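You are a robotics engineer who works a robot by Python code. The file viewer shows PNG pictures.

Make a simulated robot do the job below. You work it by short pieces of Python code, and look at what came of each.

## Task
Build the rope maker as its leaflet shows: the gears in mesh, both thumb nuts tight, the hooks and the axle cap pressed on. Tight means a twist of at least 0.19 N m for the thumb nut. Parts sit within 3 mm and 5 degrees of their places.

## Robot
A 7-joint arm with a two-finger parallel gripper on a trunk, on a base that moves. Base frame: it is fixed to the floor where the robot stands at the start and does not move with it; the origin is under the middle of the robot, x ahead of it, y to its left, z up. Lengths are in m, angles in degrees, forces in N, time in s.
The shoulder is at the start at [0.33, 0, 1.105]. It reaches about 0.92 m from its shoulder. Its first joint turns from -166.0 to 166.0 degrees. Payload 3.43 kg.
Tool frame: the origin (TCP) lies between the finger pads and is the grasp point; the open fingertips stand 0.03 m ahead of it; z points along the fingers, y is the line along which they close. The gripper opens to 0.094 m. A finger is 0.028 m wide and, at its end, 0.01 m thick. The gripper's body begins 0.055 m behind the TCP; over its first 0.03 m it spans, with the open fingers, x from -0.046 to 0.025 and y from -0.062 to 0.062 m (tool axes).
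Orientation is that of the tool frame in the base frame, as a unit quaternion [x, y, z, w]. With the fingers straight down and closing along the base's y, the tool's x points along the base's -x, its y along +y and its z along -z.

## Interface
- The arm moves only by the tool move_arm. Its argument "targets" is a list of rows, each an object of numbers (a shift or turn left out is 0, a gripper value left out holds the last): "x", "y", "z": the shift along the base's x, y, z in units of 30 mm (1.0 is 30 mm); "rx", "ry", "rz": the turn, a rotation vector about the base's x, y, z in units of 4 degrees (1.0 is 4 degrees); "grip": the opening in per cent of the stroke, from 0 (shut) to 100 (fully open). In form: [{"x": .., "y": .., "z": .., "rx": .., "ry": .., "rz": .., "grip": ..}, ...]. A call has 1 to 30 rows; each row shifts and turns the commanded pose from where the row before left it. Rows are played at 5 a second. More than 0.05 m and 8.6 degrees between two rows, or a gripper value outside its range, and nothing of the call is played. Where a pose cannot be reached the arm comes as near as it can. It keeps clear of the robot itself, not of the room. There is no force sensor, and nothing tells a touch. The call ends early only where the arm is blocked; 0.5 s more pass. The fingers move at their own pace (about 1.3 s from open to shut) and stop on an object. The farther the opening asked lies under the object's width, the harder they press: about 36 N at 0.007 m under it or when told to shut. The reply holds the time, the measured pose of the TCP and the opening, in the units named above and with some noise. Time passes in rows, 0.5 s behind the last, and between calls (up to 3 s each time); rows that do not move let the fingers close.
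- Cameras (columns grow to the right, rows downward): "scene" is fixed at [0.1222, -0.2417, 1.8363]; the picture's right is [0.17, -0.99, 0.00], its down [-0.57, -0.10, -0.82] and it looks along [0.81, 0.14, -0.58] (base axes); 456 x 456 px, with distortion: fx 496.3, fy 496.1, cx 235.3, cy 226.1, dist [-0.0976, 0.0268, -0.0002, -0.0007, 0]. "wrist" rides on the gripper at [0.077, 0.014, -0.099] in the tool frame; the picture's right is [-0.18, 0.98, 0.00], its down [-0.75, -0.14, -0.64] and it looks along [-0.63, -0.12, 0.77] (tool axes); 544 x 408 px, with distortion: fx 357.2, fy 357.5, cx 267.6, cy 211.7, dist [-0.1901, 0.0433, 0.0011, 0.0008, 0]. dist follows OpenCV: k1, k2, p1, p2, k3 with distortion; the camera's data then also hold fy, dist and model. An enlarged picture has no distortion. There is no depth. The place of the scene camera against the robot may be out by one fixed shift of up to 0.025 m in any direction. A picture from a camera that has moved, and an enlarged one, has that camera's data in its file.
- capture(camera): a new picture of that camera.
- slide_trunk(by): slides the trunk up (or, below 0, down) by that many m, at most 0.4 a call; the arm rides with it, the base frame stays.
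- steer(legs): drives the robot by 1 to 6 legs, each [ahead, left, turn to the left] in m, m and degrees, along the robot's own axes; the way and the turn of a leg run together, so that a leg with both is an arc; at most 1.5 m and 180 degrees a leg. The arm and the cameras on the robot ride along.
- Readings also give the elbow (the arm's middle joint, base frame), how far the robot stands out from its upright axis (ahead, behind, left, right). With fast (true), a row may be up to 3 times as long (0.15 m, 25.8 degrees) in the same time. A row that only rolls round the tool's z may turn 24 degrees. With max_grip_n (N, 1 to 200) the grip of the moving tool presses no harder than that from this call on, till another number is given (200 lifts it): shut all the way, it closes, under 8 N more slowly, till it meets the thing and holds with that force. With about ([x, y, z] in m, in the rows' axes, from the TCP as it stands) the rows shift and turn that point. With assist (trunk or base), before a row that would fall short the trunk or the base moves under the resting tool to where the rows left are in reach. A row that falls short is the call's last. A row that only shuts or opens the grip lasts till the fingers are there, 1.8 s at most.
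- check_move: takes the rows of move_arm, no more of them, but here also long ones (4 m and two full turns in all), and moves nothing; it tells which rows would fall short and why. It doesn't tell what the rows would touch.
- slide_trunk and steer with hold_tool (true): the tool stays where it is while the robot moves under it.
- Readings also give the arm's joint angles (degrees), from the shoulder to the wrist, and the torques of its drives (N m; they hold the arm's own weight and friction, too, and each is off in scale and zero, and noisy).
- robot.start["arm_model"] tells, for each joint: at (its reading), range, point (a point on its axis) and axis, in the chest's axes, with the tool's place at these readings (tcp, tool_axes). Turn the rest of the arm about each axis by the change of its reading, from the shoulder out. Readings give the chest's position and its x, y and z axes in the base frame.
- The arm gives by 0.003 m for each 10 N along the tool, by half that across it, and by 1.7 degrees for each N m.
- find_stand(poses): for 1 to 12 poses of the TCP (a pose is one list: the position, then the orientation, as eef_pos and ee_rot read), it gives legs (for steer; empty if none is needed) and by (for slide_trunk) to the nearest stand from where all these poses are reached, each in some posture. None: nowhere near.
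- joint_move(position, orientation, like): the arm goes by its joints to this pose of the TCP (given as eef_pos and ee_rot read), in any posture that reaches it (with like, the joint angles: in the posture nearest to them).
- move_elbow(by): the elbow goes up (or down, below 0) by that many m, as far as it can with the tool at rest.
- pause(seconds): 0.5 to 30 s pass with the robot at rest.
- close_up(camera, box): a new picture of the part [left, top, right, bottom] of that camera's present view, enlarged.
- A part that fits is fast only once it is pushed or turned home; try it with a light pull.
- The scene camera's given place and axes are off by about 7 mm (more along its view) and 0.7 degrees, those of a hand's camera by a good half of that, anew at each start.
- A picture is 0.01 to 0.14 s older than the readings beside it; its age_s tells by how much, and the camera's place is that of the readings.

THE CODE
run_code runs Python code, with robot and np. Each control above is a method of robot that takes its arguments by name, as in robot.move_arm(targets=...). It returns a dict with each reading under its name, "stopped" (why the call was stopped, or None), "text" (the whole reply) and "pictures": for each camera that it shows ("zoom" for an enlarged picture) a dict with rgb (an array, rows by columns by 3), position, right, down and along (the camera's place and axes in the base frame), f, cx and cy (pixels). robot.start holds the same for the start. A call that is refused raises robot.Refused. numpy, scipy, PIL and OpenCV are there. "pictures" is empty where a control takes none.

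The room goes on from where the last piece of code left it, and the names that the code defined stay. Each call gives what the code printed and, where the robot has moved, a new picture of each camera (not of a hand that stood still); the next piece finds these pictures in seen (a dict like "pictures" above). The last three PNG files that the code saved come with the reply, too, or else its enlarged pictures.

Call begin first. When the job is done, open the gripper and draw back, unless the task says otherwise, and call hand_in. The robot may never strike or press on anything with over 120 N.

Request:
begin()

```text
The code runs in /workdir/runs/start0.
time: 0.0
eef_pos: [0.6513, -0.0701, 1.2173]
ee_rot: [0.0, 1.0, 0.0, 0.0]
opening: 0.094
joint angles: [69.8, 109.9, -42.1, 120.7, 135.9, -115.2, 70.6]
joint torques: [0.31, 12.78, 4.79, -4.12, -0.83, 0.04, 0.01]
elbow: [0.4709, -0.3103, 1.259]
trunk travel left (down, up): [-0.3, 0.31]
robot x, y, heading: [0.0023, -0.0016, 0.2]
stands out: [0.697, 0.45, 0.326, 0.38]
chest position: [0.3307, -0.0006, 1.1053]
chest axes: [[1.0, 0.0, -0.0002], [0.0, 1.0, 0.0], [0.0002, 0.0, 1.0]]
at 0 s; pictures: scene, wrist
```

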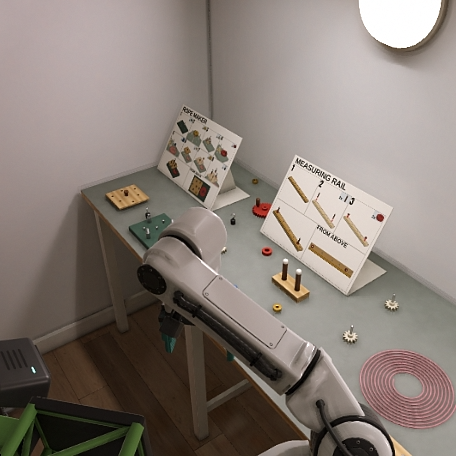

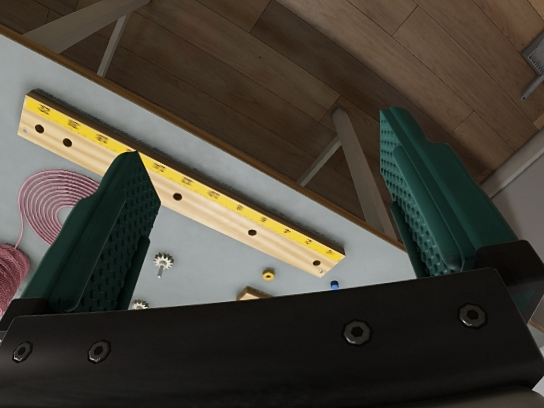

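```python
print(robot.start.keys())
for k,v in robot.start.items():
    if k!='pictures': print(k,v)
for k,v in robot.start['pictures'].items():
    print(k,{a:b for a,b in v.items() if a!='rgb'})
r=robot.close_up(camera='scene',box=[150,100,250,210])
r=robot.close_up(camera='scene',box=[90,160,290,300])
r=robot.close_up(camera='scene',box=[240,140,456,370])
print({a:b for a,b in r['pictures']['zoom'].items() if a!='rgb'}, r['pictures']['zoom']['rgb'].shape)
```

```text
dict_keys(['stopped', 'text', 'time', 'eef_pos', 'ee_rot', 'opening', 'joint angles', 'joint torques', 'elbow', 'trunk travel left (down, up)', 'robot x, y, heading', 'stands out', 'chest position', 'chest axes', 'pictures', 'arm_model'])
stopped None
text time: 0.0
eef_pos: [0.6513, -0.0701, 1.2173]
ee_rot: [0.0, 1.0, 0.0, 0.0]
opening: 0.094
joint angles: [69.8, 109.9, -42.1, 120.7, 135.9, -115.2, 70.6]
joint torques: [0.31, 12.78, 4.79, -4.12, -0.83, 0.04, 0.01]
elbow: [0.4709, -0.3103, 1.259]
trunk travel left (down, up): [-0.3, 0.31]
robot x, y, heading: [0.0023, -0.0016, 0.2]
stands out: [0.697, 0.45, 0.326, 0.38]
chest position: [0.3307, -0.0006, 1.1053]
chest axes: [[1.0, 0.0, -0.0002], [0.0, 1.0, 0.0], [0.0002, 0.0, 1.0]]
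time 0.0
eef_pos [0.6513, -0.0701, 1.2173]
ee_rot [0.0, 1.0, 0.0, 0.0]
opening 0.094
joint angles [69.8, 109.9, -42.1, 120.7, 135.9, -115.2, 70.6]
joint torques [0.31, 12.78, 4.79, -4.12, -0.83, 0.04, 0.01]
elbow [0.4709, -0.3103, 1.259]
trunk travel left (down, up) [-0.3, 0.31]
robot x, y, heading [0.0023, -0.0016, 0.2]
stands out [0.697, 0.45, 0.326, 0.38]
chest position [0.3307, -0.0006, 1.1053]
chest axes [[1.0, 0.0, -0.0002], [0.0, 1.0, 0.0], [0.0002, 0.0, 1.0]]
arm_model {'at': [69.8, 109.95, -42.1, 120.72, 135.87, -115.16, 70.61], 'range': [[-164.0, 164.0], [-66.0, 124.0], [-147.0, 147.0], [2.0, 147.0], [-164.0, 164.0], [-115.0, 115.0], [-172.0, 172.0]], 'point': [[-0.0002, 0.0001, 0.1003], [-0.0002, 0.0, 0.0003], [0.0359, -0.0981, 0.0382], [0.1405, -0.3096, 0.153], [0.193, -0.2392, 0.2222], [0.321, -0.0696, 0.3174], [0.321, -0.0696, 0.2474]], 'axis': [[0.0002, 0.0, -1.0], [-0.9385, -0.3453, -0.0001], [0.3245, -0.8822, 0.3412], [-0.7754, -0.0415, 0.6301], [0.2999, 0.8539, 0.4254], [0.9435, -0.3314, 0.0], [0.0001, 0.0002, -1.0]], 'slides': [False, False, False, False, False, False, False], 'tcp': [0.3211, -0.0696, 0.1124], 'tool_axes': [[-1.0, -0.0005, -0.0001], [-0.0005, 1.0, 0.0002], [0.0001, 0.0002, -1.0]]}
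scene {'position': array([ 0.1222, -0.2417,  1.8363]), 'right': array([ 0.1692, -0.9856,  0.    ]), 'down': array([-0.5672, -0.0974, -0.8178]), 'along': array([ 0.806 ,  0.1384, -0.5755]), 'f': 496.3, 'cx': 235.3, 'cy': 226.1, 'fy': 496.1, 'dist': array([-0.0976,  0.0268, -0.0002, -0.0007,  0.    ]), 'model': 'radial', 'age_s': 0.027}
wrist {'position': array([ 0.574 , -0.0554,  1.3169]), 'right': array([ 1.837e-01,  9.830e-01, -1.000e-04]), 'down': array([ 0.753 , -0.1406,  0.6428]), 'along': array([ 0.6319, -0.1182, -0.766 ]), 'f': 357.2, 'cx': 267.6, 'cy': 211.7, 'fy': 357.5, 'dist': array([-0.1901,  0.0433,  0.0011,  0.0008,  0.    ]), 'model': 'radial', 'age_s': 0.021}
{'position': array([ 0.1222, -0.2417,  1.8363]), 'right': array([ 0.1692, -0.9856,  0.    ]), 'down': array([-0.5672, -0.0974, -0.8178]), 'along': array([ 0.806 ,  0.1384, -0.5755]), 'f': 958.4, 'cx': 4.1, 'cy': 170.0, 'age_s': 0.027} (456, 456, 3)
at 0 s; pictures: 002_zoom.png, 003_zoom.png, 004_zoom.png
```

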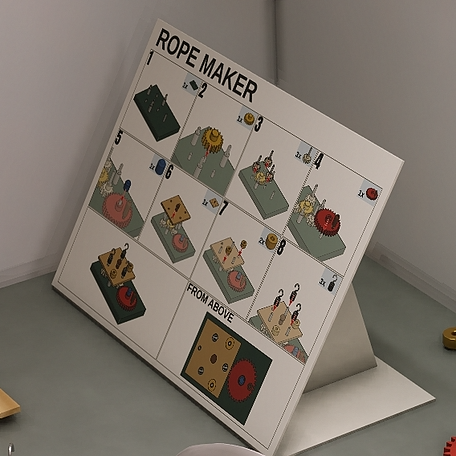

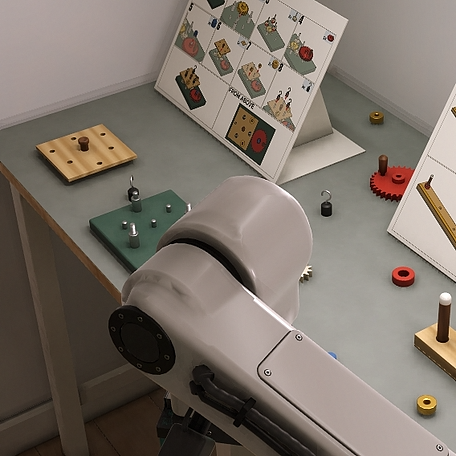

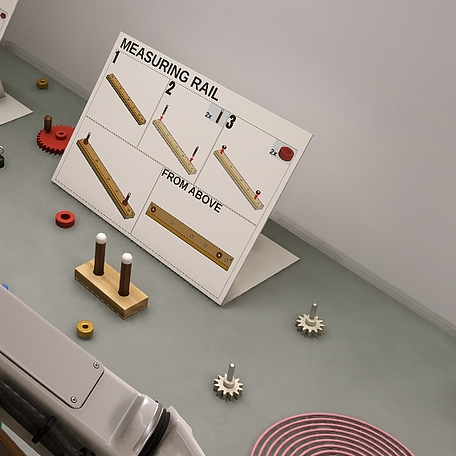

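```python
from PIL import Image
import cv2
def zoom(cam,box,name=None,scale=2):
    r=robot.close_up(camera=cam,box=list(box))
    p=r['pictures']['zoom']
    if name:
        im=Image.fromarray(p['rgb']); im=im.resize((int(im.width*scale),int(im.height*scale)),Image.LANCZOS); im.save(name)
    return p
zoom('scene',[165,108,241,184],'a.png')
zoom('scene',[155,140,231,216],'b.png')
im=Image.fromarray(robot.start['pictures']['scene']['rgb']).resize((1140,1140),Image.LANCZOS); im.save('c.png')
```

```text
at 0 s; pictures: a.png, b.png, c.png
```

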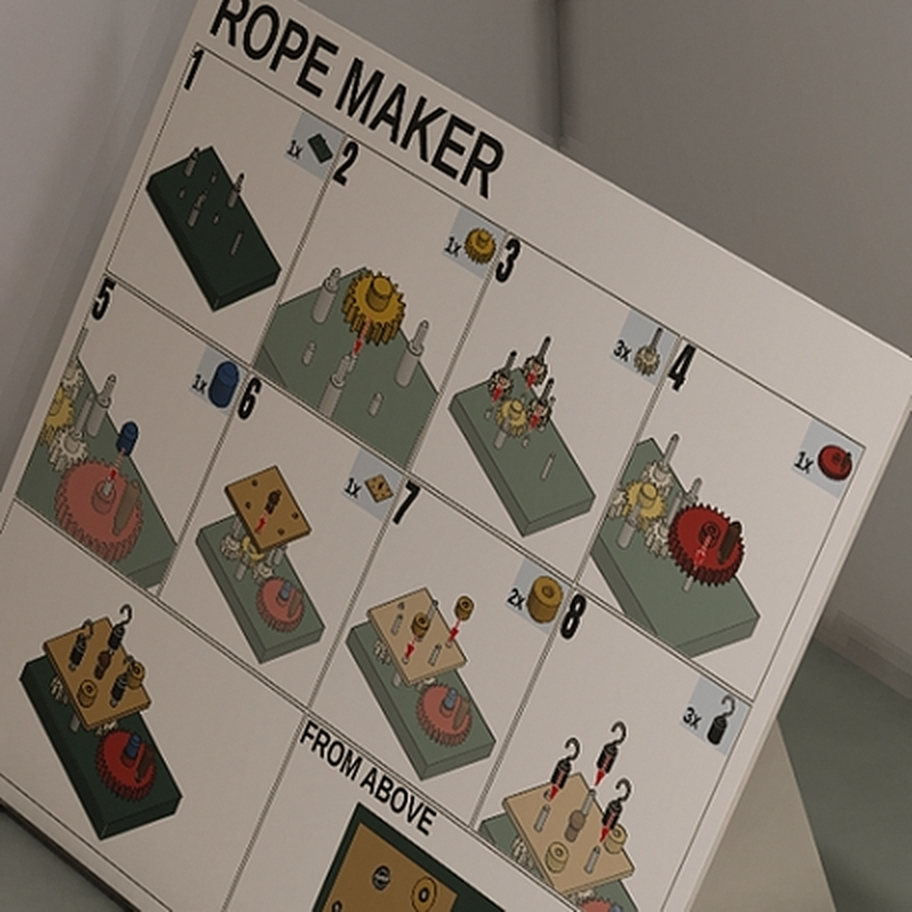

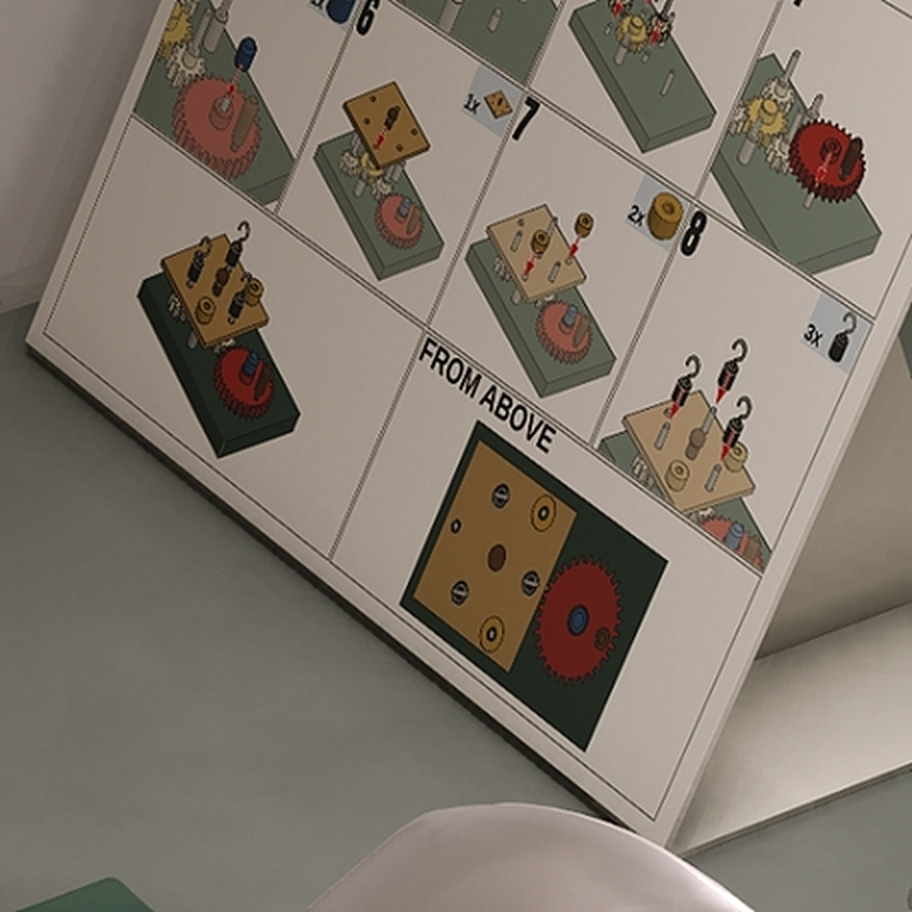

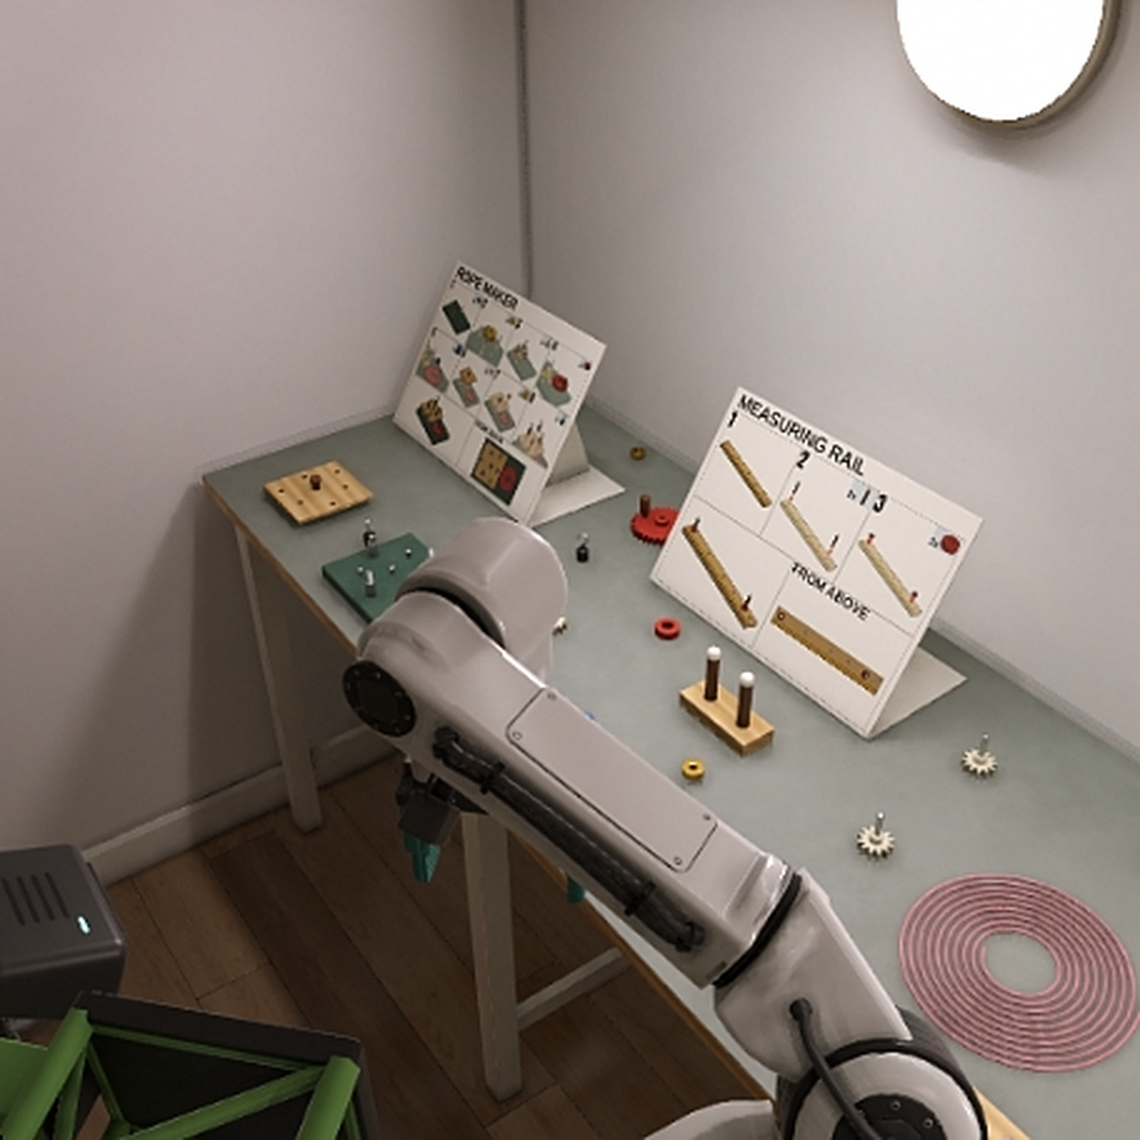

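```python
from scipy.spatial.transform import Rotation as Rot
np.set_printoptions(precision=4,suppress=True,linewidth=160)
def Kof(p): return np.array([[p['f'],0,p['cx']],[0,p.get('fy',p['f']),p['cy']],[0,0,1.]])
def Dof(p): return np.array(p.get('dist',np.zeros(5)),float)
def Rof(p): return np.array([p['right'],p['down'],p['along']]).T
def ray(p,uv):
    x=cv2.undistortPointsIter(np.array(uv,float).reshape(1,1,2),Kof(p),Dof(p),None,None,(cv2.TERM_CRITERIA_COUNT|cv2.TERM_CRITERIA_EPS,100,1e-9)).ravel()
    d=Rof(p)@np.array([x[0],x[1],1.]); return np.array(p['position']),d/np.linalg.norm(d)
def onz(p,uv,z):
    o,d=ray(p,uv); return o+d*(z-o[2])/d[2]
def proj(p,X):
    X=np.array(X,float).reshape(-1,3)
    Xc=(X-np.array(p['position']))@Rof(p)
    uv,_=cv2.projectPoints(Xc,np.zeros(3),np.zeros(3),Kof(p),Dof(p))
    uv=uv.reshape(-1,2)
    return uv[0] if len(uv)==1 else uv
def tri(obs):
    A=np.zeros((3,3));b=np.zeros(3);rs=[]
    for p,uv in obs:
        o,d=ray(p,uv);M=np.eye(3)-np.outer(d,d);A+=M;b+=M@o;rs.append((o,M))
    X=np.linalg.solve(A,b)
    return X,[float(np.linalg.norm(M@(X-o))) for o,M in rs]
S0=robot.start['pictures']['scene'];W0=robot.start['pictures']['wrist']
print(tri([(S0,(277.3,307.5)),(W0,(268.5,274))]))
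print(tri([(S0,(350,337)),(W0,(163,261))]))
print(tri([(S0,(392,305)),(W0,(140,306))]))
for z in [0.85,0.9]:
  for n,uv in dict(corner=(81,191),edge=(143,262),edge2=(297,437),base=(152,232),plate=(127,197),red=(262,210),nut=(255,181),leaf1=(157,170),leaf2=(212,211),m1=(260,232),m2=(347,295)).items():
    print(n,onz(S0,uv,z))
```

```text
(array([ 1.2531, -0.181 ,  0.734 ]), [0.0018755445525806189, 0.0018755445525809034])
(array([ 1.1198, -0.4002,  0.778 ]), [0.0007479447758845356, 0.000747944775884243])
(array([ 1.2705, -0.5287,  0.7817]), [0.0014169662486909177, 0.0014169662486913242])
corner [1.6355 0.6254 0.85  ]
edge [1.2612 0.2481 0.85  ]
edge2 [ 0.739  -0.2723  0.85  ]
base [1.4211 0.269  0.85  ]
plate [1.6229 0.432  0.85  ]
red [ 1.6198 -0.0827  0.85  ]
nut [ 1.8235 -0.0289  0.85  ]
leaf1 [1.8458 0.3824 0.85  ]
leaf2 [1.5827 0.0944 0.85  ]
m1 [ 1.4834 -0.0931  0.85  ]
m2 [ 1.2159 -0.3828  0.85  ]
corner [1.5588 0.5814 0.9   ]
edge [1.2035 0.2232 0.9   ]
edge2 [ 0.7078 -0.2708  0.9   ]
base [1.3553 0.2431 0.9   ]
plate [1.5468 0.3978 0.9   ]
red [ 1.5439 -0.0907  0.9   ]
nut [ 1.7373 -0.0397  0.9   ]
leaf1 [1.7584 0.3508 0.9   ]
leaf2 [1.5087 0.0774 0.9   ]
m1 [ 1.4144 -0.1006  0.9   ]
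m2 [ 1.1604 -0.3757  0.9   ]
at 0 s; pictures: none, as the robot has not moved
```

```python
for z in [0.76]:
  for n,uv in dict(corner=(81,191),edge=(143,262),edge2=(297,437),base=(152,232),plate=(127,197),red=(262,210),nut=(255,181),leaf1=(157,170),leaf2=(212,211),m1=(260,232),m2=(347,295),back=(240,165),back2=(455,305)).items():
    print(n,onz(S0,uv,z))
for uv in [(0,27),(130,99),(330,198),(400,248)]:
    print(uv,onz(W0,uv,0.76))
def topview(p,z,x0,x1,y0,y1,res=0.002,name='top.png',grid=0.1):
    xs=np.arange(x1,x0,-res); ys=np.arange(y1,y0,-res)
    X,Y=np.meshgrid(xs,ys,indexing='ij')
    P=np.stack([X,Y,np.full_like(X,z)],-1).reshape(-1,3)
    Xc=(P-np.array(p['position']))@Rof(p)
    x=Xc[:,0]/Xc[:,2];y=Xc[:,1]/Xc[:,2];r2=x*x+y*y;k=Dof(p)
    s=1+k[0]*r2+k[1]*r2*r2
    u=(x*s+2*k[2]*x*y+k[3]*(r2+2*x*x))*p['f']+p['cx'];v=(y*s+k[2]*(r2+2*y*y)+2*k[3]*x*y)*p.get('fy',p['f'])+p['cy']
    u[(Xc[:,2]<=0)|(r2>2)]=-10
    im=cv2.remap(p['rgb'],u.reshape(X.shape).astype(np.float32),v.reshape(X.shape).astype(np.float32),cv2.INTER_CUBIC)
    if grid:
      for gx in np.arange(np.ceil(x0/grid)*grid,x1,grid):
        r=int((x1-gx)/res); cv2.line(im,(0,r),(im.shape[1],r),(0,255,255),1); cv2.putText(im,'%.2f'%gx,(2,r-2),0,0.4,(255,255,0),1)
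      for gy in np.arange(np.ceil(y0/grid)*grid,y1,grid):
        c=int((y1-gy)/res); cv2.line(im,(c,0),(c,im.shape[0]),(0,255,255),1); cv2.putText(im,'%.2f'%gy,(c+2,12),0,0.4,(255,255,0),1)
    if name: Image.fromarray(im).save(name)
    return im
topview(S0,0.76,0.4,2.3,-1.0,0.9);
topview(S0,0.0,0.0,2.6,-1.0,1.6,res=0.003,name='floor.png',grid=0.2);
```

```text
corner [1.7736 0.7045 0.76  ]
edge [1.3652 0.2927 0.76  ]
edge2 [ 0.7953 -0.2751  0.76  ]
base [1.5397 0.3156 0.76  ]
plate [1.7598 0.4935 0.76  ]
red [ 1.7565 -0.0682  0.76  ]
nut [ 1.9787 -0.0095  0.76  ]
leaf1 [2.0031 0.4394 0.76  ]
leaf2 [1.716  0.1251 0.76  ]
m1 [ 1.6076 -0.0795  0.76  ]
m2 [ 1.3157 -0.3957  0.76  ]
back [2.1122 0.0782 0.76  ]
back2 [ 1.3228 -0.7334  0.76  ]
(0, 27) [ 0.5725 -0.4935  0.76  ]
(130, 99) [ 0.7486 -0.3229  0.76  ]
(330, 198) [ 1.0213 -0.0132  0.76  ]
(400, 248) [1.1958 0.1372 0.76  ]
at 0 s; pictures: top.png, floor.png
```

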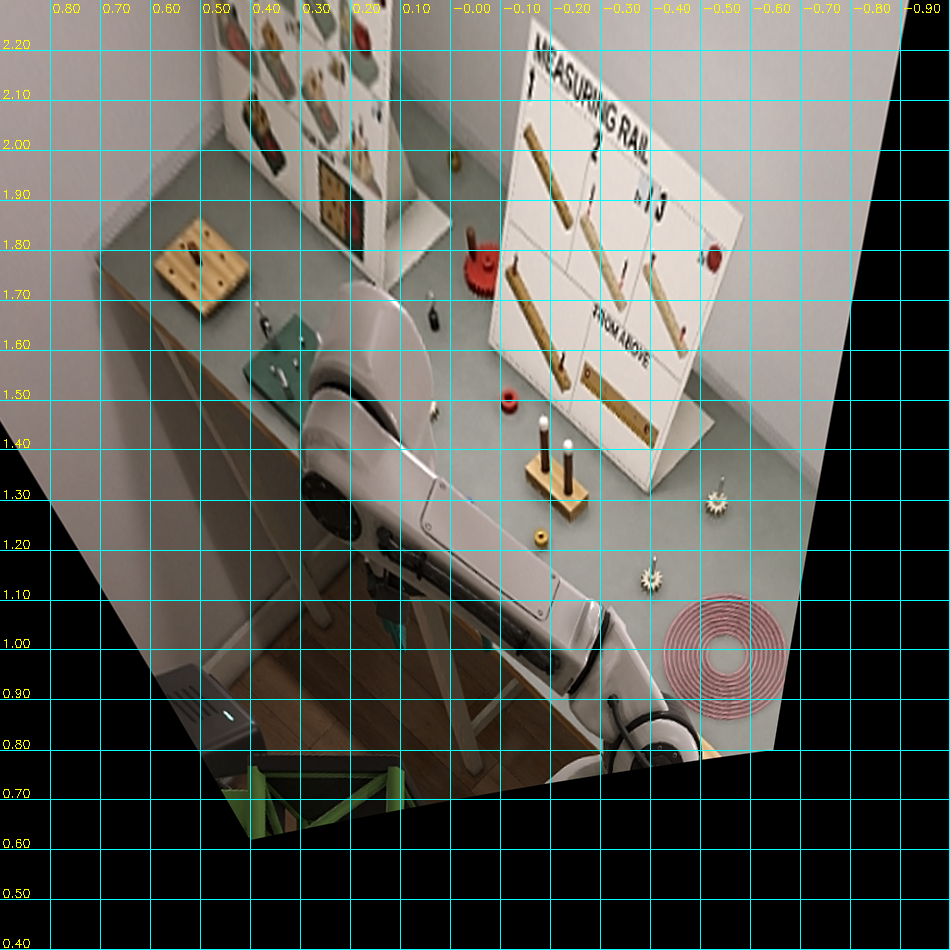

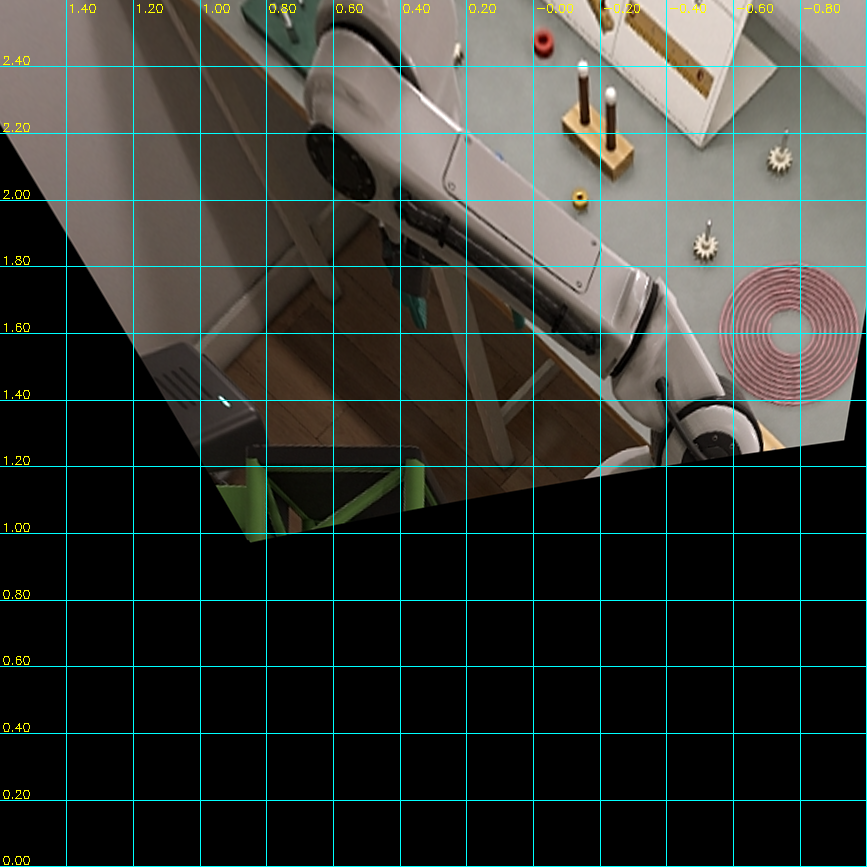

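```python
state={'r':robot.start}
def upd(r):
    state['r']=r
    if r.get('stopped'): print('STOPPED:',r['stopped'])
    return r
def cur():
    r=state['r']; return np.array(r['eef_pos']),Rot.from_quat(r['ee_rot'])
def down(yaw):  # yaw 0: camera looks toward +x
    return Rot.from_euler('z',yaw,degrees=True)*Rot.from_quat([0,1,0,0])
def mkrows(dp,rv,step=0.03,astep=6,grip=None):
    n=int(max(1,np.ceil(np.linalg.norm(dp)/step),np.ceil(np.degrees(np.linalg.norm(rv))/astep)))
    row=dict(x=dp[0]/n/0.03,y=dp[1]/n/0.03,z=dp[2]/n/0.03,rx=np.degrees(rv[0])/n/4,ry=np.degrees(rv[1])/n/4,rz=np.degrees(rv[2])/n/4)
    row={k:float(v) for k,v in row.items()}
    if grip is not None: row['grip']=grip
    return [dict(row) for _ in range(n)]
def save(p,name,scale=1):
    im=Image.fromarray(p['rgb'] if isinstance(p,dict) else p)
    if scale!=1: im=im.resize((int(im.width*scale),int(im.height*scale)),Image.LANCZOS)
    im.save(name)
pics=[]
for i in range(3):
    r=upd(robot.move_arm(targets=mkrows(np.zeros(3),np.radians([0,0,50]),astep=8)))
    print(r['text'])
    pics.append(r['pictures']['wrist']); save(pics[-1],'w%d.png'%i)
```

```text
time: 1.9
eef_pos: [0.6517, -0.0705, 1.217]
ee_rot: [-0.424, 0.905, 0.002, -0.001]
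opening: 0.094
joint angles: [69.4, 109.4, -42.0, 120.7, 135.8, -115.7, 20.9]
joint torques: [-0.08, 12.75, 5.48, -4.24, -0.96, -0.02, -0.01]
elbow: [0.4737, -0.3109, 1.2554]
joints allow a turn about the tool's z of: [40.0, -190.0]
trunk travel left (down, up): [-0.3, 0.31]
robot x, y, heading: [0.0023, -0.0016, 0.2]
stands out: [0.709, 0.45, 0.326, 0.381]
chest position: [0.33, 0.0004, 1.1057]
chest axes: [[1.0, 0.0, -0.0002], [0.0, 1.0, 0.0], [0.0002, 0.0, 1.0]]
Traceback (most recent call last):
  File "code5", line 25, in <module>
    pics.append(r['pictures']['wrist']); save(pics[-1],'w%d.png'%i)
                ~~~~~~~~~~~~~^^^^^^^^^
KeyError: 'wrist'
at 2 s; pictures: scene, wrist
```

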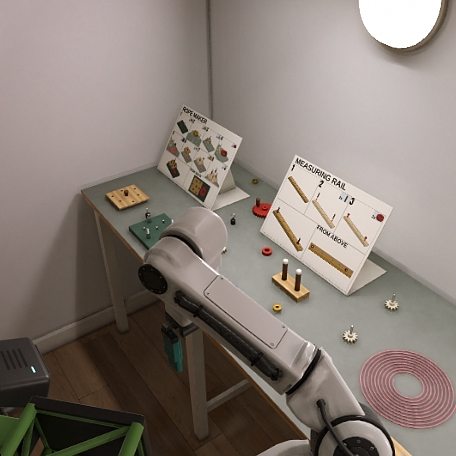

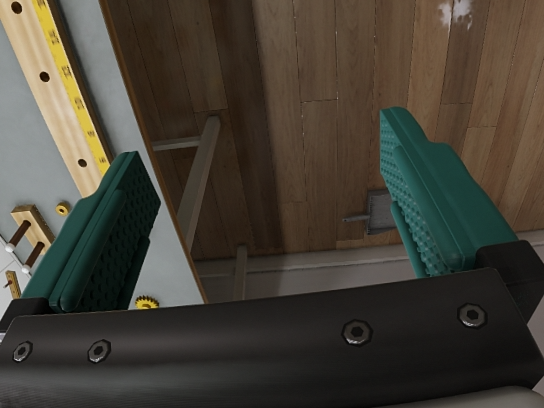

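```python
def cap(cam='wrist'):
    r=robot.capture(camera=cam); 
    if 'eef_pos' in r: state['r']={**state['r'],**{k:v for k,v in r.items() if k not in('pictures',)}}
    return r['pictures'][cam]
pics=[W0,cap()]
for i in range(2):
    r=upd(robot.move_arm(targets=mkrows(np.zeros(3),np.radians([0,0,50]),astep=8)))
    pics.append(cap()); save(pics[-1],'w%d.png'%i)
print(r['text'])
ims=[topview(p,0.0,-0.6,2.2,-0.6,2.0,res=0.005,name=None,grid=0.2) for p in pics]
save(np.vstack([np.hstack(ims[:2]),np.hstack(ims[2:])]),'floor.png')
```

```text
time: 5.4
eef_pos: [0.6516, -0.0702, 1.2167]
ee_rot: [0.967, -0.256, 0.0, 0.0]
opening: 0.094
joint angles: [69.6, 109.7, -41.9, 120.5, 135.9, -115.6, -79.5]
joint torques: [0.0, 12.68, 4.99, -4.71, -0.93, 0.04, 0.0]
elbow: [0.4728, -0.3108, 1.2532]
joints allow a turn about the tool's z of: [40.0, -90.0]
trunk travel left (down, up): [-0.3, 0.31]
robot x, y, heading: [0.0023, -0.0016, 0.2]
stands out: [0.738, 0.45, 0.326, 0.381]
chest position: [0.33, 0.0, 1.1027]
chest axes: [[1.0, 0.0, -0.0002], [0.0, 1.0, 0.0001], [0.0002, -0.0001, 1.0]]
at 5 s; pictures: scene, wrist, w0.png, w1.png, floor.png
```

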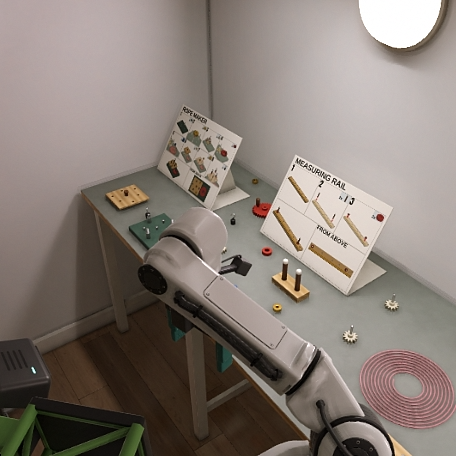

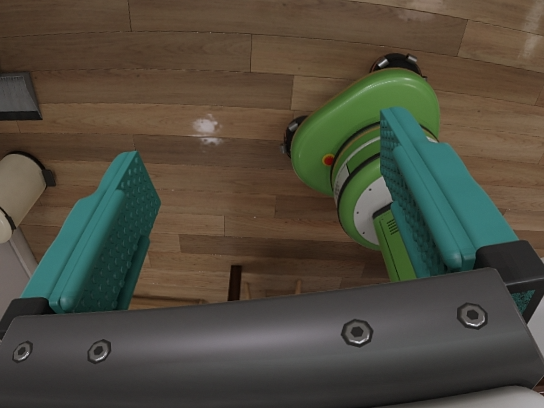

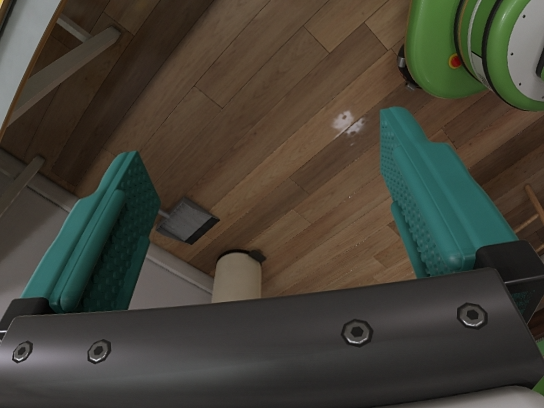

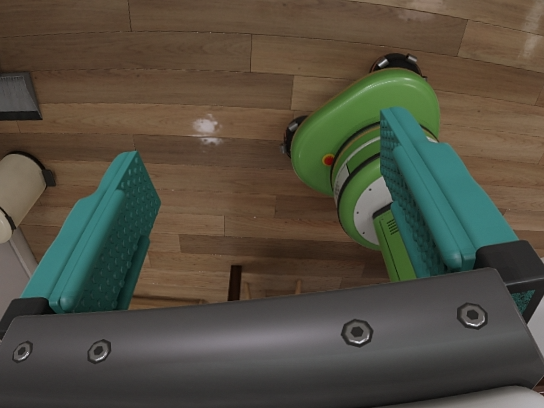

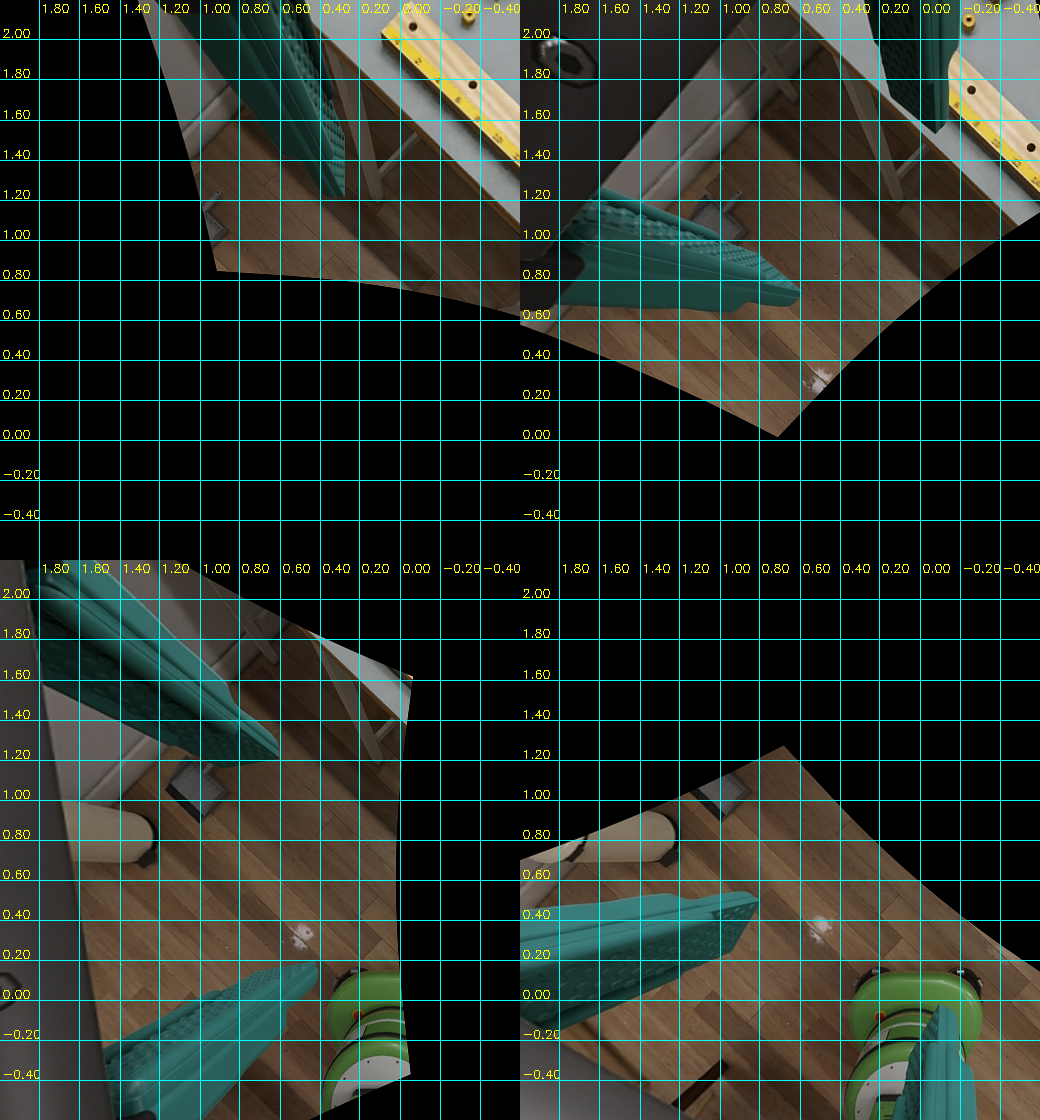

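```python
r=upd(robot.move_arm(targets=mkrows(np.zeros(3),np.radians([0,0,-150]),astep=8)))
r=upd(robot.steer(legs=[[0,0,-45.2],[0.1,0.85,0]]))
print(r['text'])
S=cap('scene'); print({a:b for a,b in S.items() if a!='rgb'})
```

```text
time: 16.4
eef_pos: [1.0772, 0.0005, 1.2179]
ee_rot: [0.389, 0.921, 0.0, 0.0]
opening: 0.094
joint angles: [77.9, 119.5, -47.4, 120.3, 138.4, -105.0, 60.9]
joint torques: [0.19, 10.57, 5.34, -4.97, -0.9, 0.12, 0.01]
elbow: [0.7507, 0.0076, 1.3109]
trunk travel left (down, up): [-0.3, 0.31]
robot x, y, heading: [0.673, 0.5131, -46.0]
stands out: [0.7, 0.45, 0.331, 0.374]
chest position: [0.9042, 0.2807, 1.1046]
chest axes: [[0.6951, -0.7189, -0.0002], [0.7189, 0.6951, -0.0001], [0.0002, -0.0001, 1.0]]
{'position': array([ 0.1222, -0.2417,  1.8363]), 'right': array([ 0.1692, -0.9856,  0.    ]), 'down': array([-0.5672, -0.0974, -0.8178]), 'along': array([ 0.806 ,  0.1384, -0.5755]), 'f': 496.3, 'cx': 235.3, 'cy': 226.1, 'fy': 496.1, 'dist': array([-0.0976,  0.0268, -0.0002, -0.0007,  0.    ]), 'model': 'radial', 'age_s': 0.036}
at 16 s; pictures: scene, wrist
```

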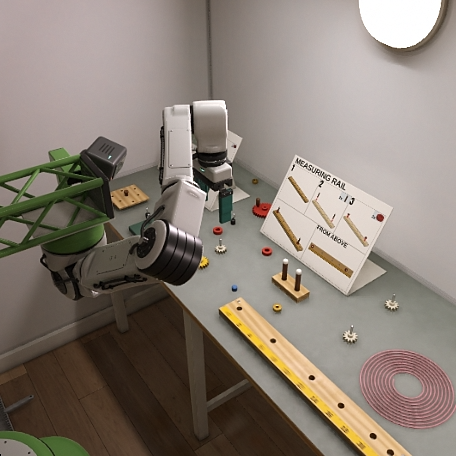

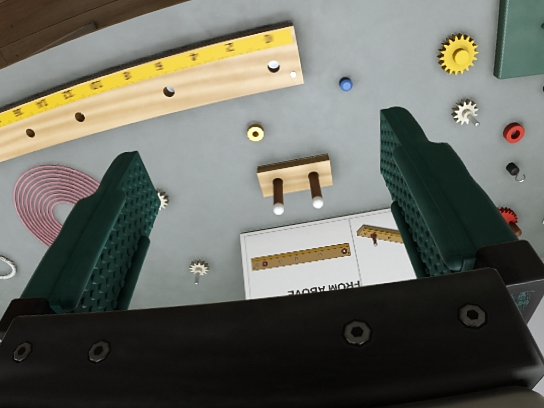

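```python
TB=Rot.from_euler('z',-45,degrees=True)  # table frame -> base frame
BT=TB.inv()
def totab(p):
    q=dict(p)
    for k in ('position','right','down','along'): q[k]=BT.apply(np.array(p[k],float))
    return q
def cur():
    r=state['r']; return BT.apply(np.array(r['eef_pos'])),BT*Rot.from_quat(r['ee_rot'])
def cap(cam='wrist'):
    r=robot.capture(camera=cam)
    state['r']={**state['r'],**{k:v for k,v in r.items() if k!='pictures'}}
    p=totab(r['pictures'][cam]); p['tcp'],p['R']=cur(); p['q']=state['r']['joint angles']; p['open']=state['r']['opening']; return p
def zoom(cam,box,name=None,scale=2):
    r=robot.close_up(camera=cam,box=[float(b) for b in box])
    state['r']={**state['r'],**{k:v for k,v in r.items() if k!='pictures'}}
    p=totab(r['pictures']['zoom']); p['tcp'],p['R']=cur(); p['q']=state['r']['joint angles']; p['open']=state['r']['opening']
    if name: save(p,name,scale)
    return p
def yawof(R):
    d=(R*Rot.from_quat([0,1,0,0]).inv())
    return d.as_euler('ZYX',degrees=True)
def show():
    p,R=cur(); r=state['r']
    print('t',r['time'],'tcp',p,'ypr',yawof(R).round(2),'open',r['opening'],'q',r['joint angles'],'elb',BT.apply(r['elbow']).round(3),'chest',BT.apply(r['chest position']).round(3))
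def rows_to(p0,R0,p1,R1,step=0.03,astep=6,grip=None):
    dp=TB.apply(np.array(p1,float)-p0); rv=TB.apply((R1*R0.inv()).as_rotvec())
    return mkrows(dp,rv,step,astep,grip)
def play(rows,**kw):
    for i in range(0,len(rows),30):
        r=upd(robot.move_arm(targets=rows[i:i+30],**kw))
        if r.get('stopped'): print(r['text']); return False
    return True
def goto(p,R=None,step=0.03,astep=6,grip=None,**kw):
    p0,R0=cur()
    if R is None: R=R0
    return play(rows_to(p0,R0,p,R,step,astep,grip),**kw)
def check(p,R):
    p0,R0=cur()
    return robot.check_move(targets=rows_to(p0,R0,p,R,0.1,20))['text']
show()
print(robot.capture(camera='wrist').keys())
W=cap(); S=cap('scene')
topview(W,0.76,0.6,1.6,0.0,1.6,name='top.png',res=0.0015);
topview(S,0.76,0.6,1.6,0.0,1.8,name='top2.png',res=0.0015);
print(check([0.85,1.15,1.15],down(0)))
```

```text
t 16.4 tcp [0.7613 0.762  1.2179] ypr [-0.8  0.   0. ] open 0.094 q [77.9, 119.5, -47.4, 120.3, 138.4, -105.0, 60.9] elb [0.525 0.536 1.311] chest [0.441 0.838 1.105]
dict_keys(['stopped', 'text', 'taken', 'pictures'])
every row is in reach
at 16 s; pictures: scene, wrist, top.png, top2.png
```

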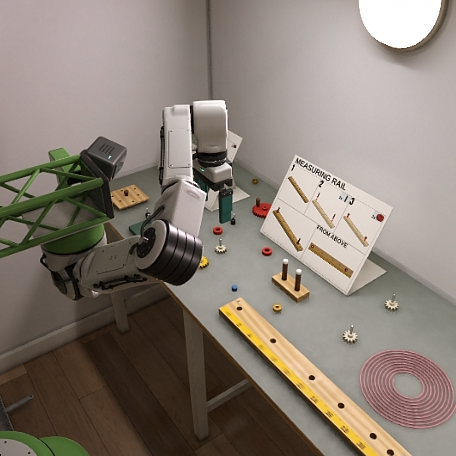

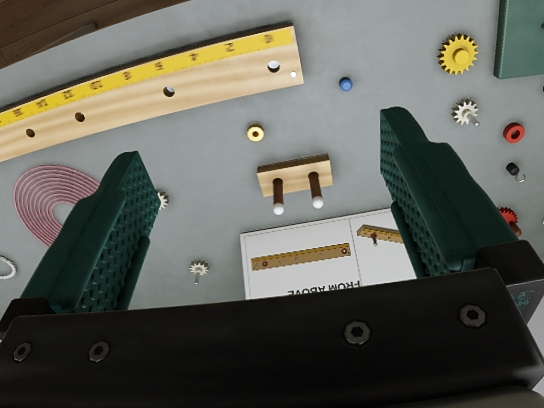

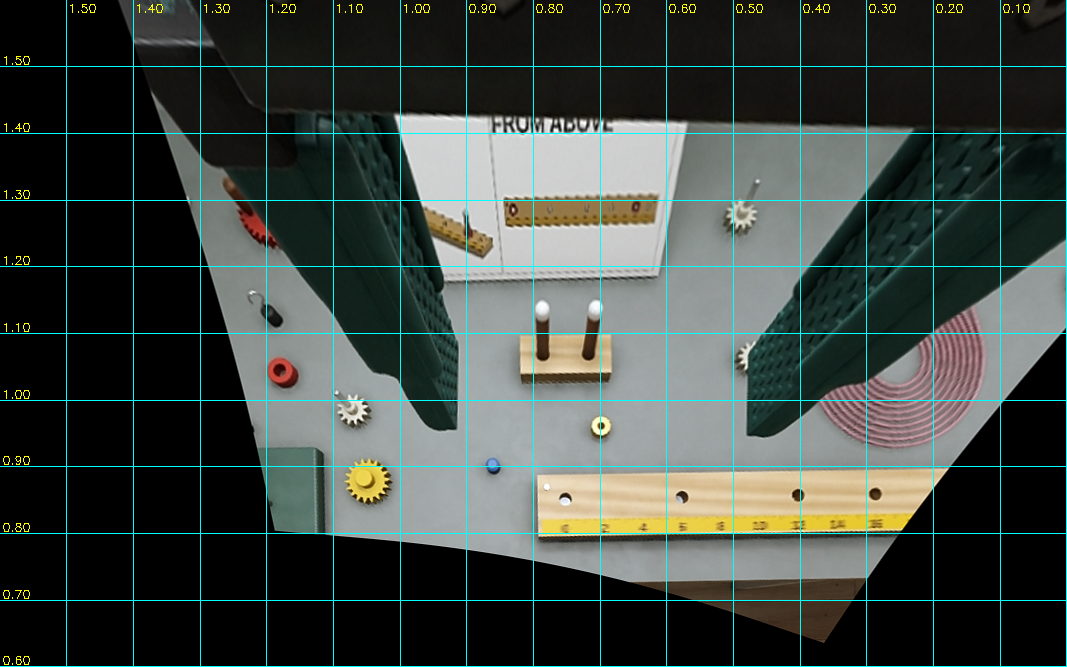

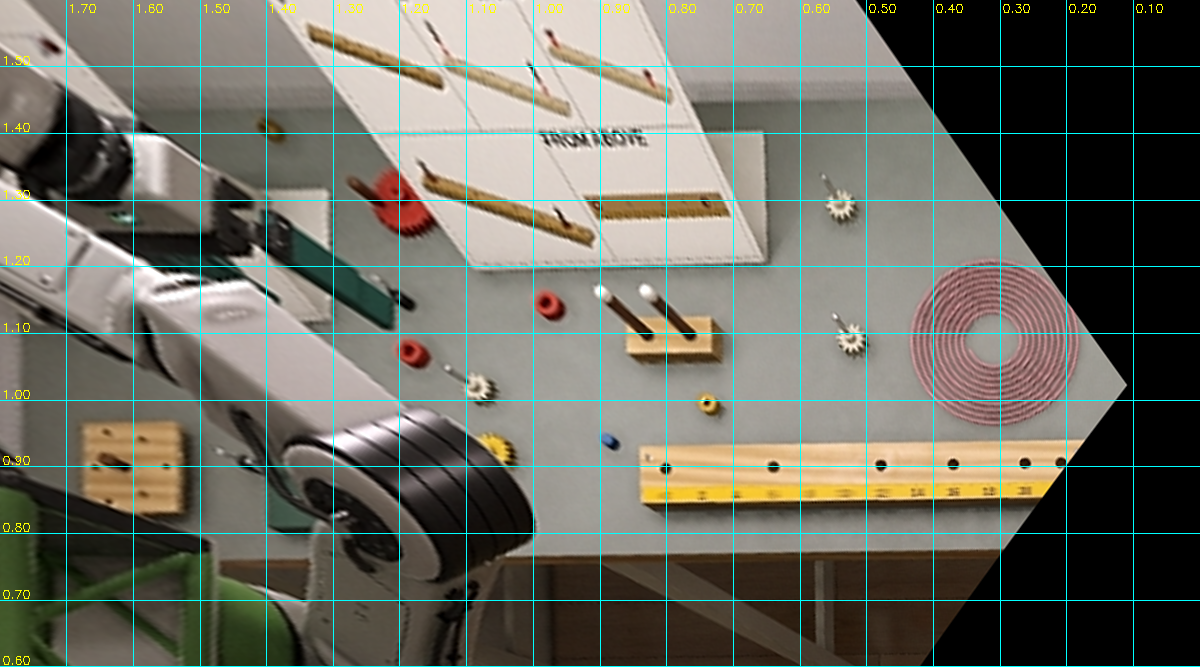

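```python
sv=[]
goto([0.76,1.0,1.15],down(0)); show(); sv.append(cap()); 
goto([0.76,1.25,1.10],down(0)); show(); sv.append(cap())
print(check([0.76,1.45,1.1],down(20)))
goto([0.76,1.42,1.10],down(15)); show(); sv.append(cap())
for i,p in enumerate(sv): save(p['rgb'][::-1,::-1],'s%d.png'%i,2)
```

```text
t 18.7 tcp [0.7594 0.9998 1.1505] ypr [-0.03 -0.15 -0.06] open 0.094 q [34.9, 114.1, -56.5, 125.7, 129.3, -99.9, 100.7] elb [0.726 0.667 1.274] chest [0.441 0.837 1.105]
t 21.0 tcp [0.7611 1.2497 1.0968] ypr [-0.18 -0.04 -0.11] open 0.094 q [-7.3, 112.1, -78.9, 99.6, 113.8, -96.6, 109.6] elb [0.776 0.912 1.251] chest [0.441 0.837 1.104]
would fall short: row 3 (row 3: the arm would meet the robot's body; short by 0.057 m and 5.0 degrees; the last pose is in reach with the trunk moved by 0.15 m; with assist the robot looks for a place from which the rows are in reach)
t 22.6 tcp [0.7584 1.3907 1.1019] ypr [12.37  0.17  0.19] open 0.094 q [-33.7, 107.0, -82.5, 65.2, 102.9, -103.5, 88.3] elb [0.721 1.06  1.223] chest [0.441 0.836 1.108]
at 23 s; pictures: scene, wrist, s0.png, s1.png, s2.png
```

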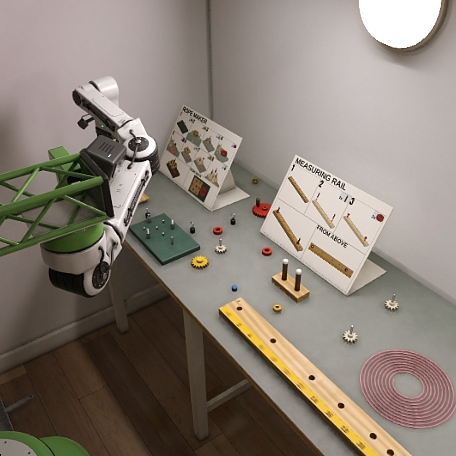

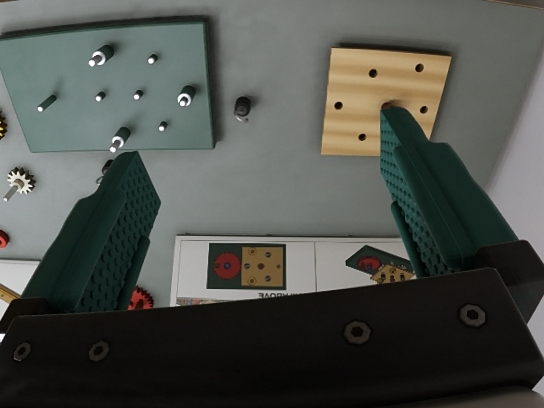

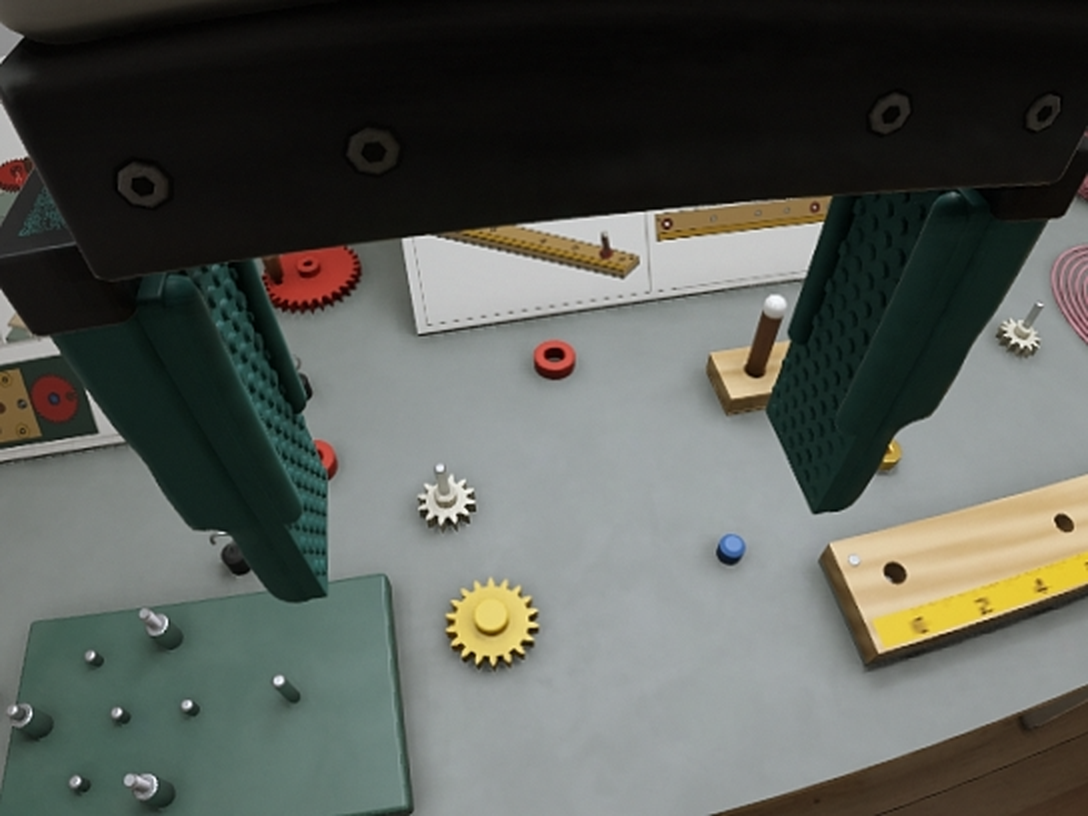

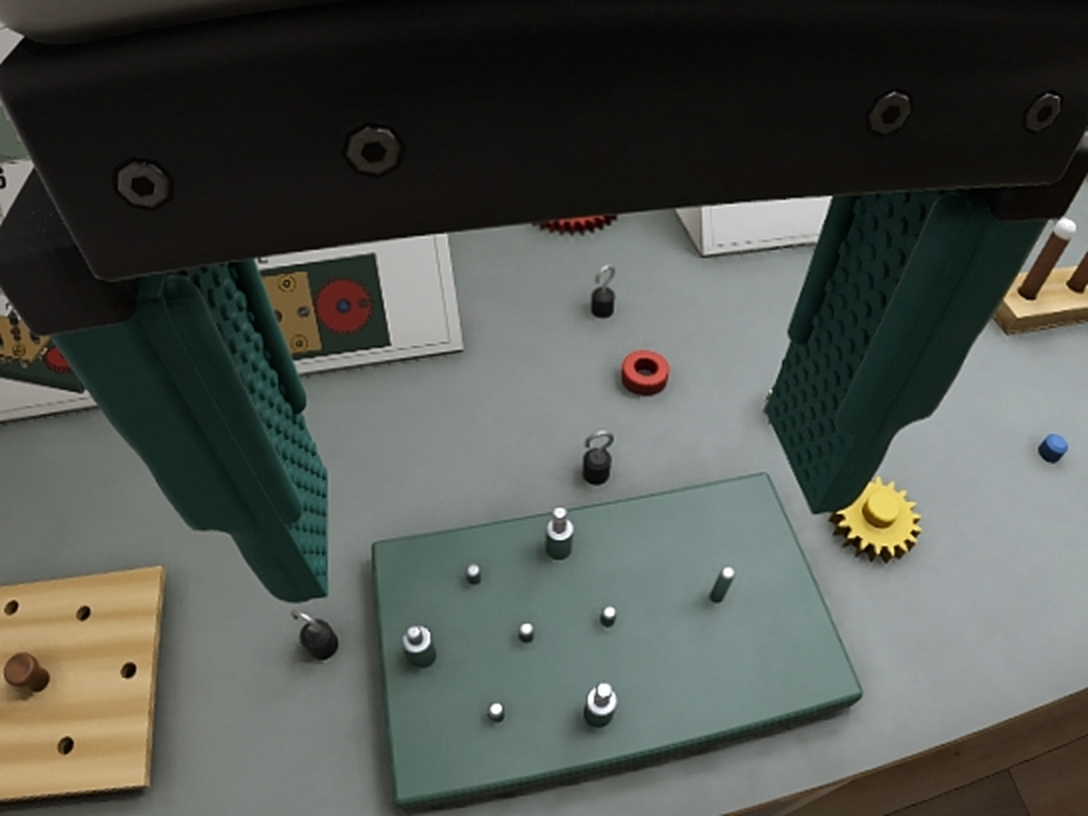

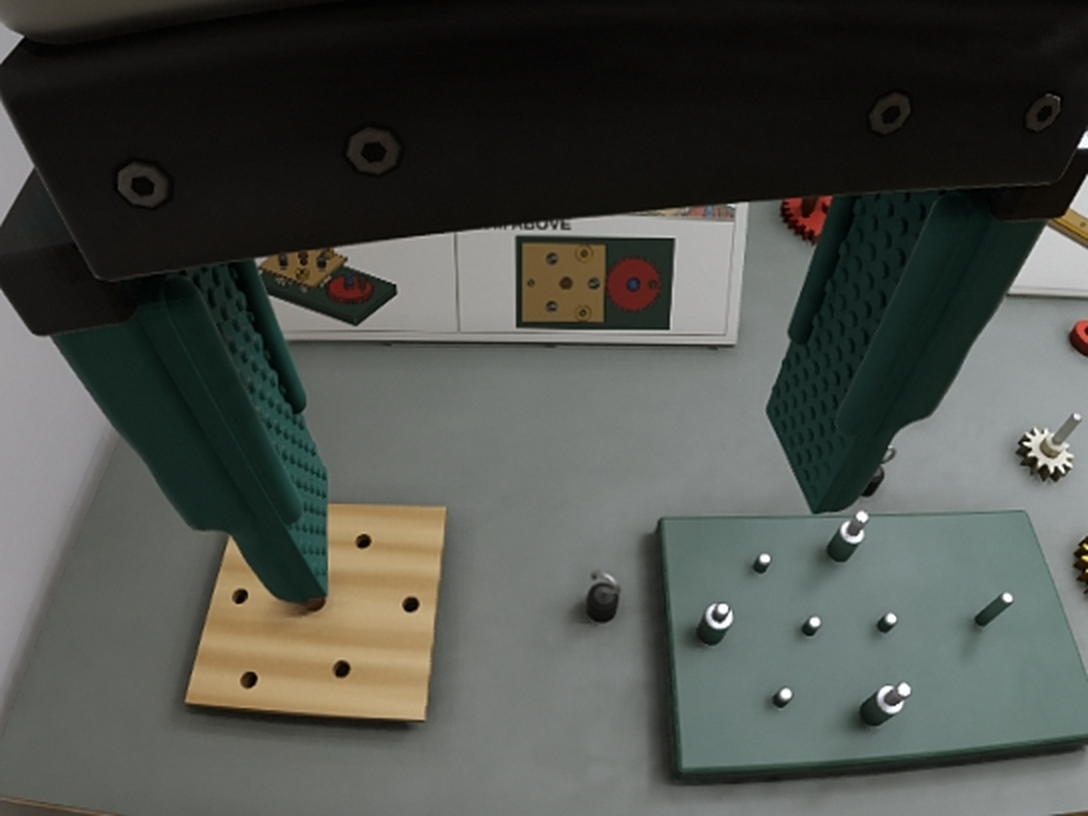

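```python
print(state['r']['text'])
def tilt(yaw,pitch): return Rot.from_euler('z',yaw,degrees=True)*Rot.from_euler('y',-pitch,degrees=True)*Rot.from_quat([0,1,0,0])
def play(rows,**kw):
    for i in range(0,len(rows),30):
        r=upd(robot.move_arm(targets=rows[i:i+30],**kw))
        if r.get('stopped') or 'short' in r['text'] or 'block' in r['text']: print(r['text']); return False
    return True
print(check([0.88,1.33,1.08],tilt(28,32)))
goto([0.88,1.33,1.08],tilt(28,32)); show()
p=cap(); save(p['rgb'][::-1,::-1],'s0.png',2)
```

```text
taken
every row is in reach
t 24.2 tcp [0.8821 1.3311 1.0779] ypr [ 28.17 -31.72  -0.12] open 0.094 q [-11.6, 106.1, -88.7, 94.4, 75.0, -83.4, 79.0] elb [0.786 0.939 1.21 ] chest [0.442 0.837 1.106]
at 24 s; pictures: scene, wrist, s0.png
```

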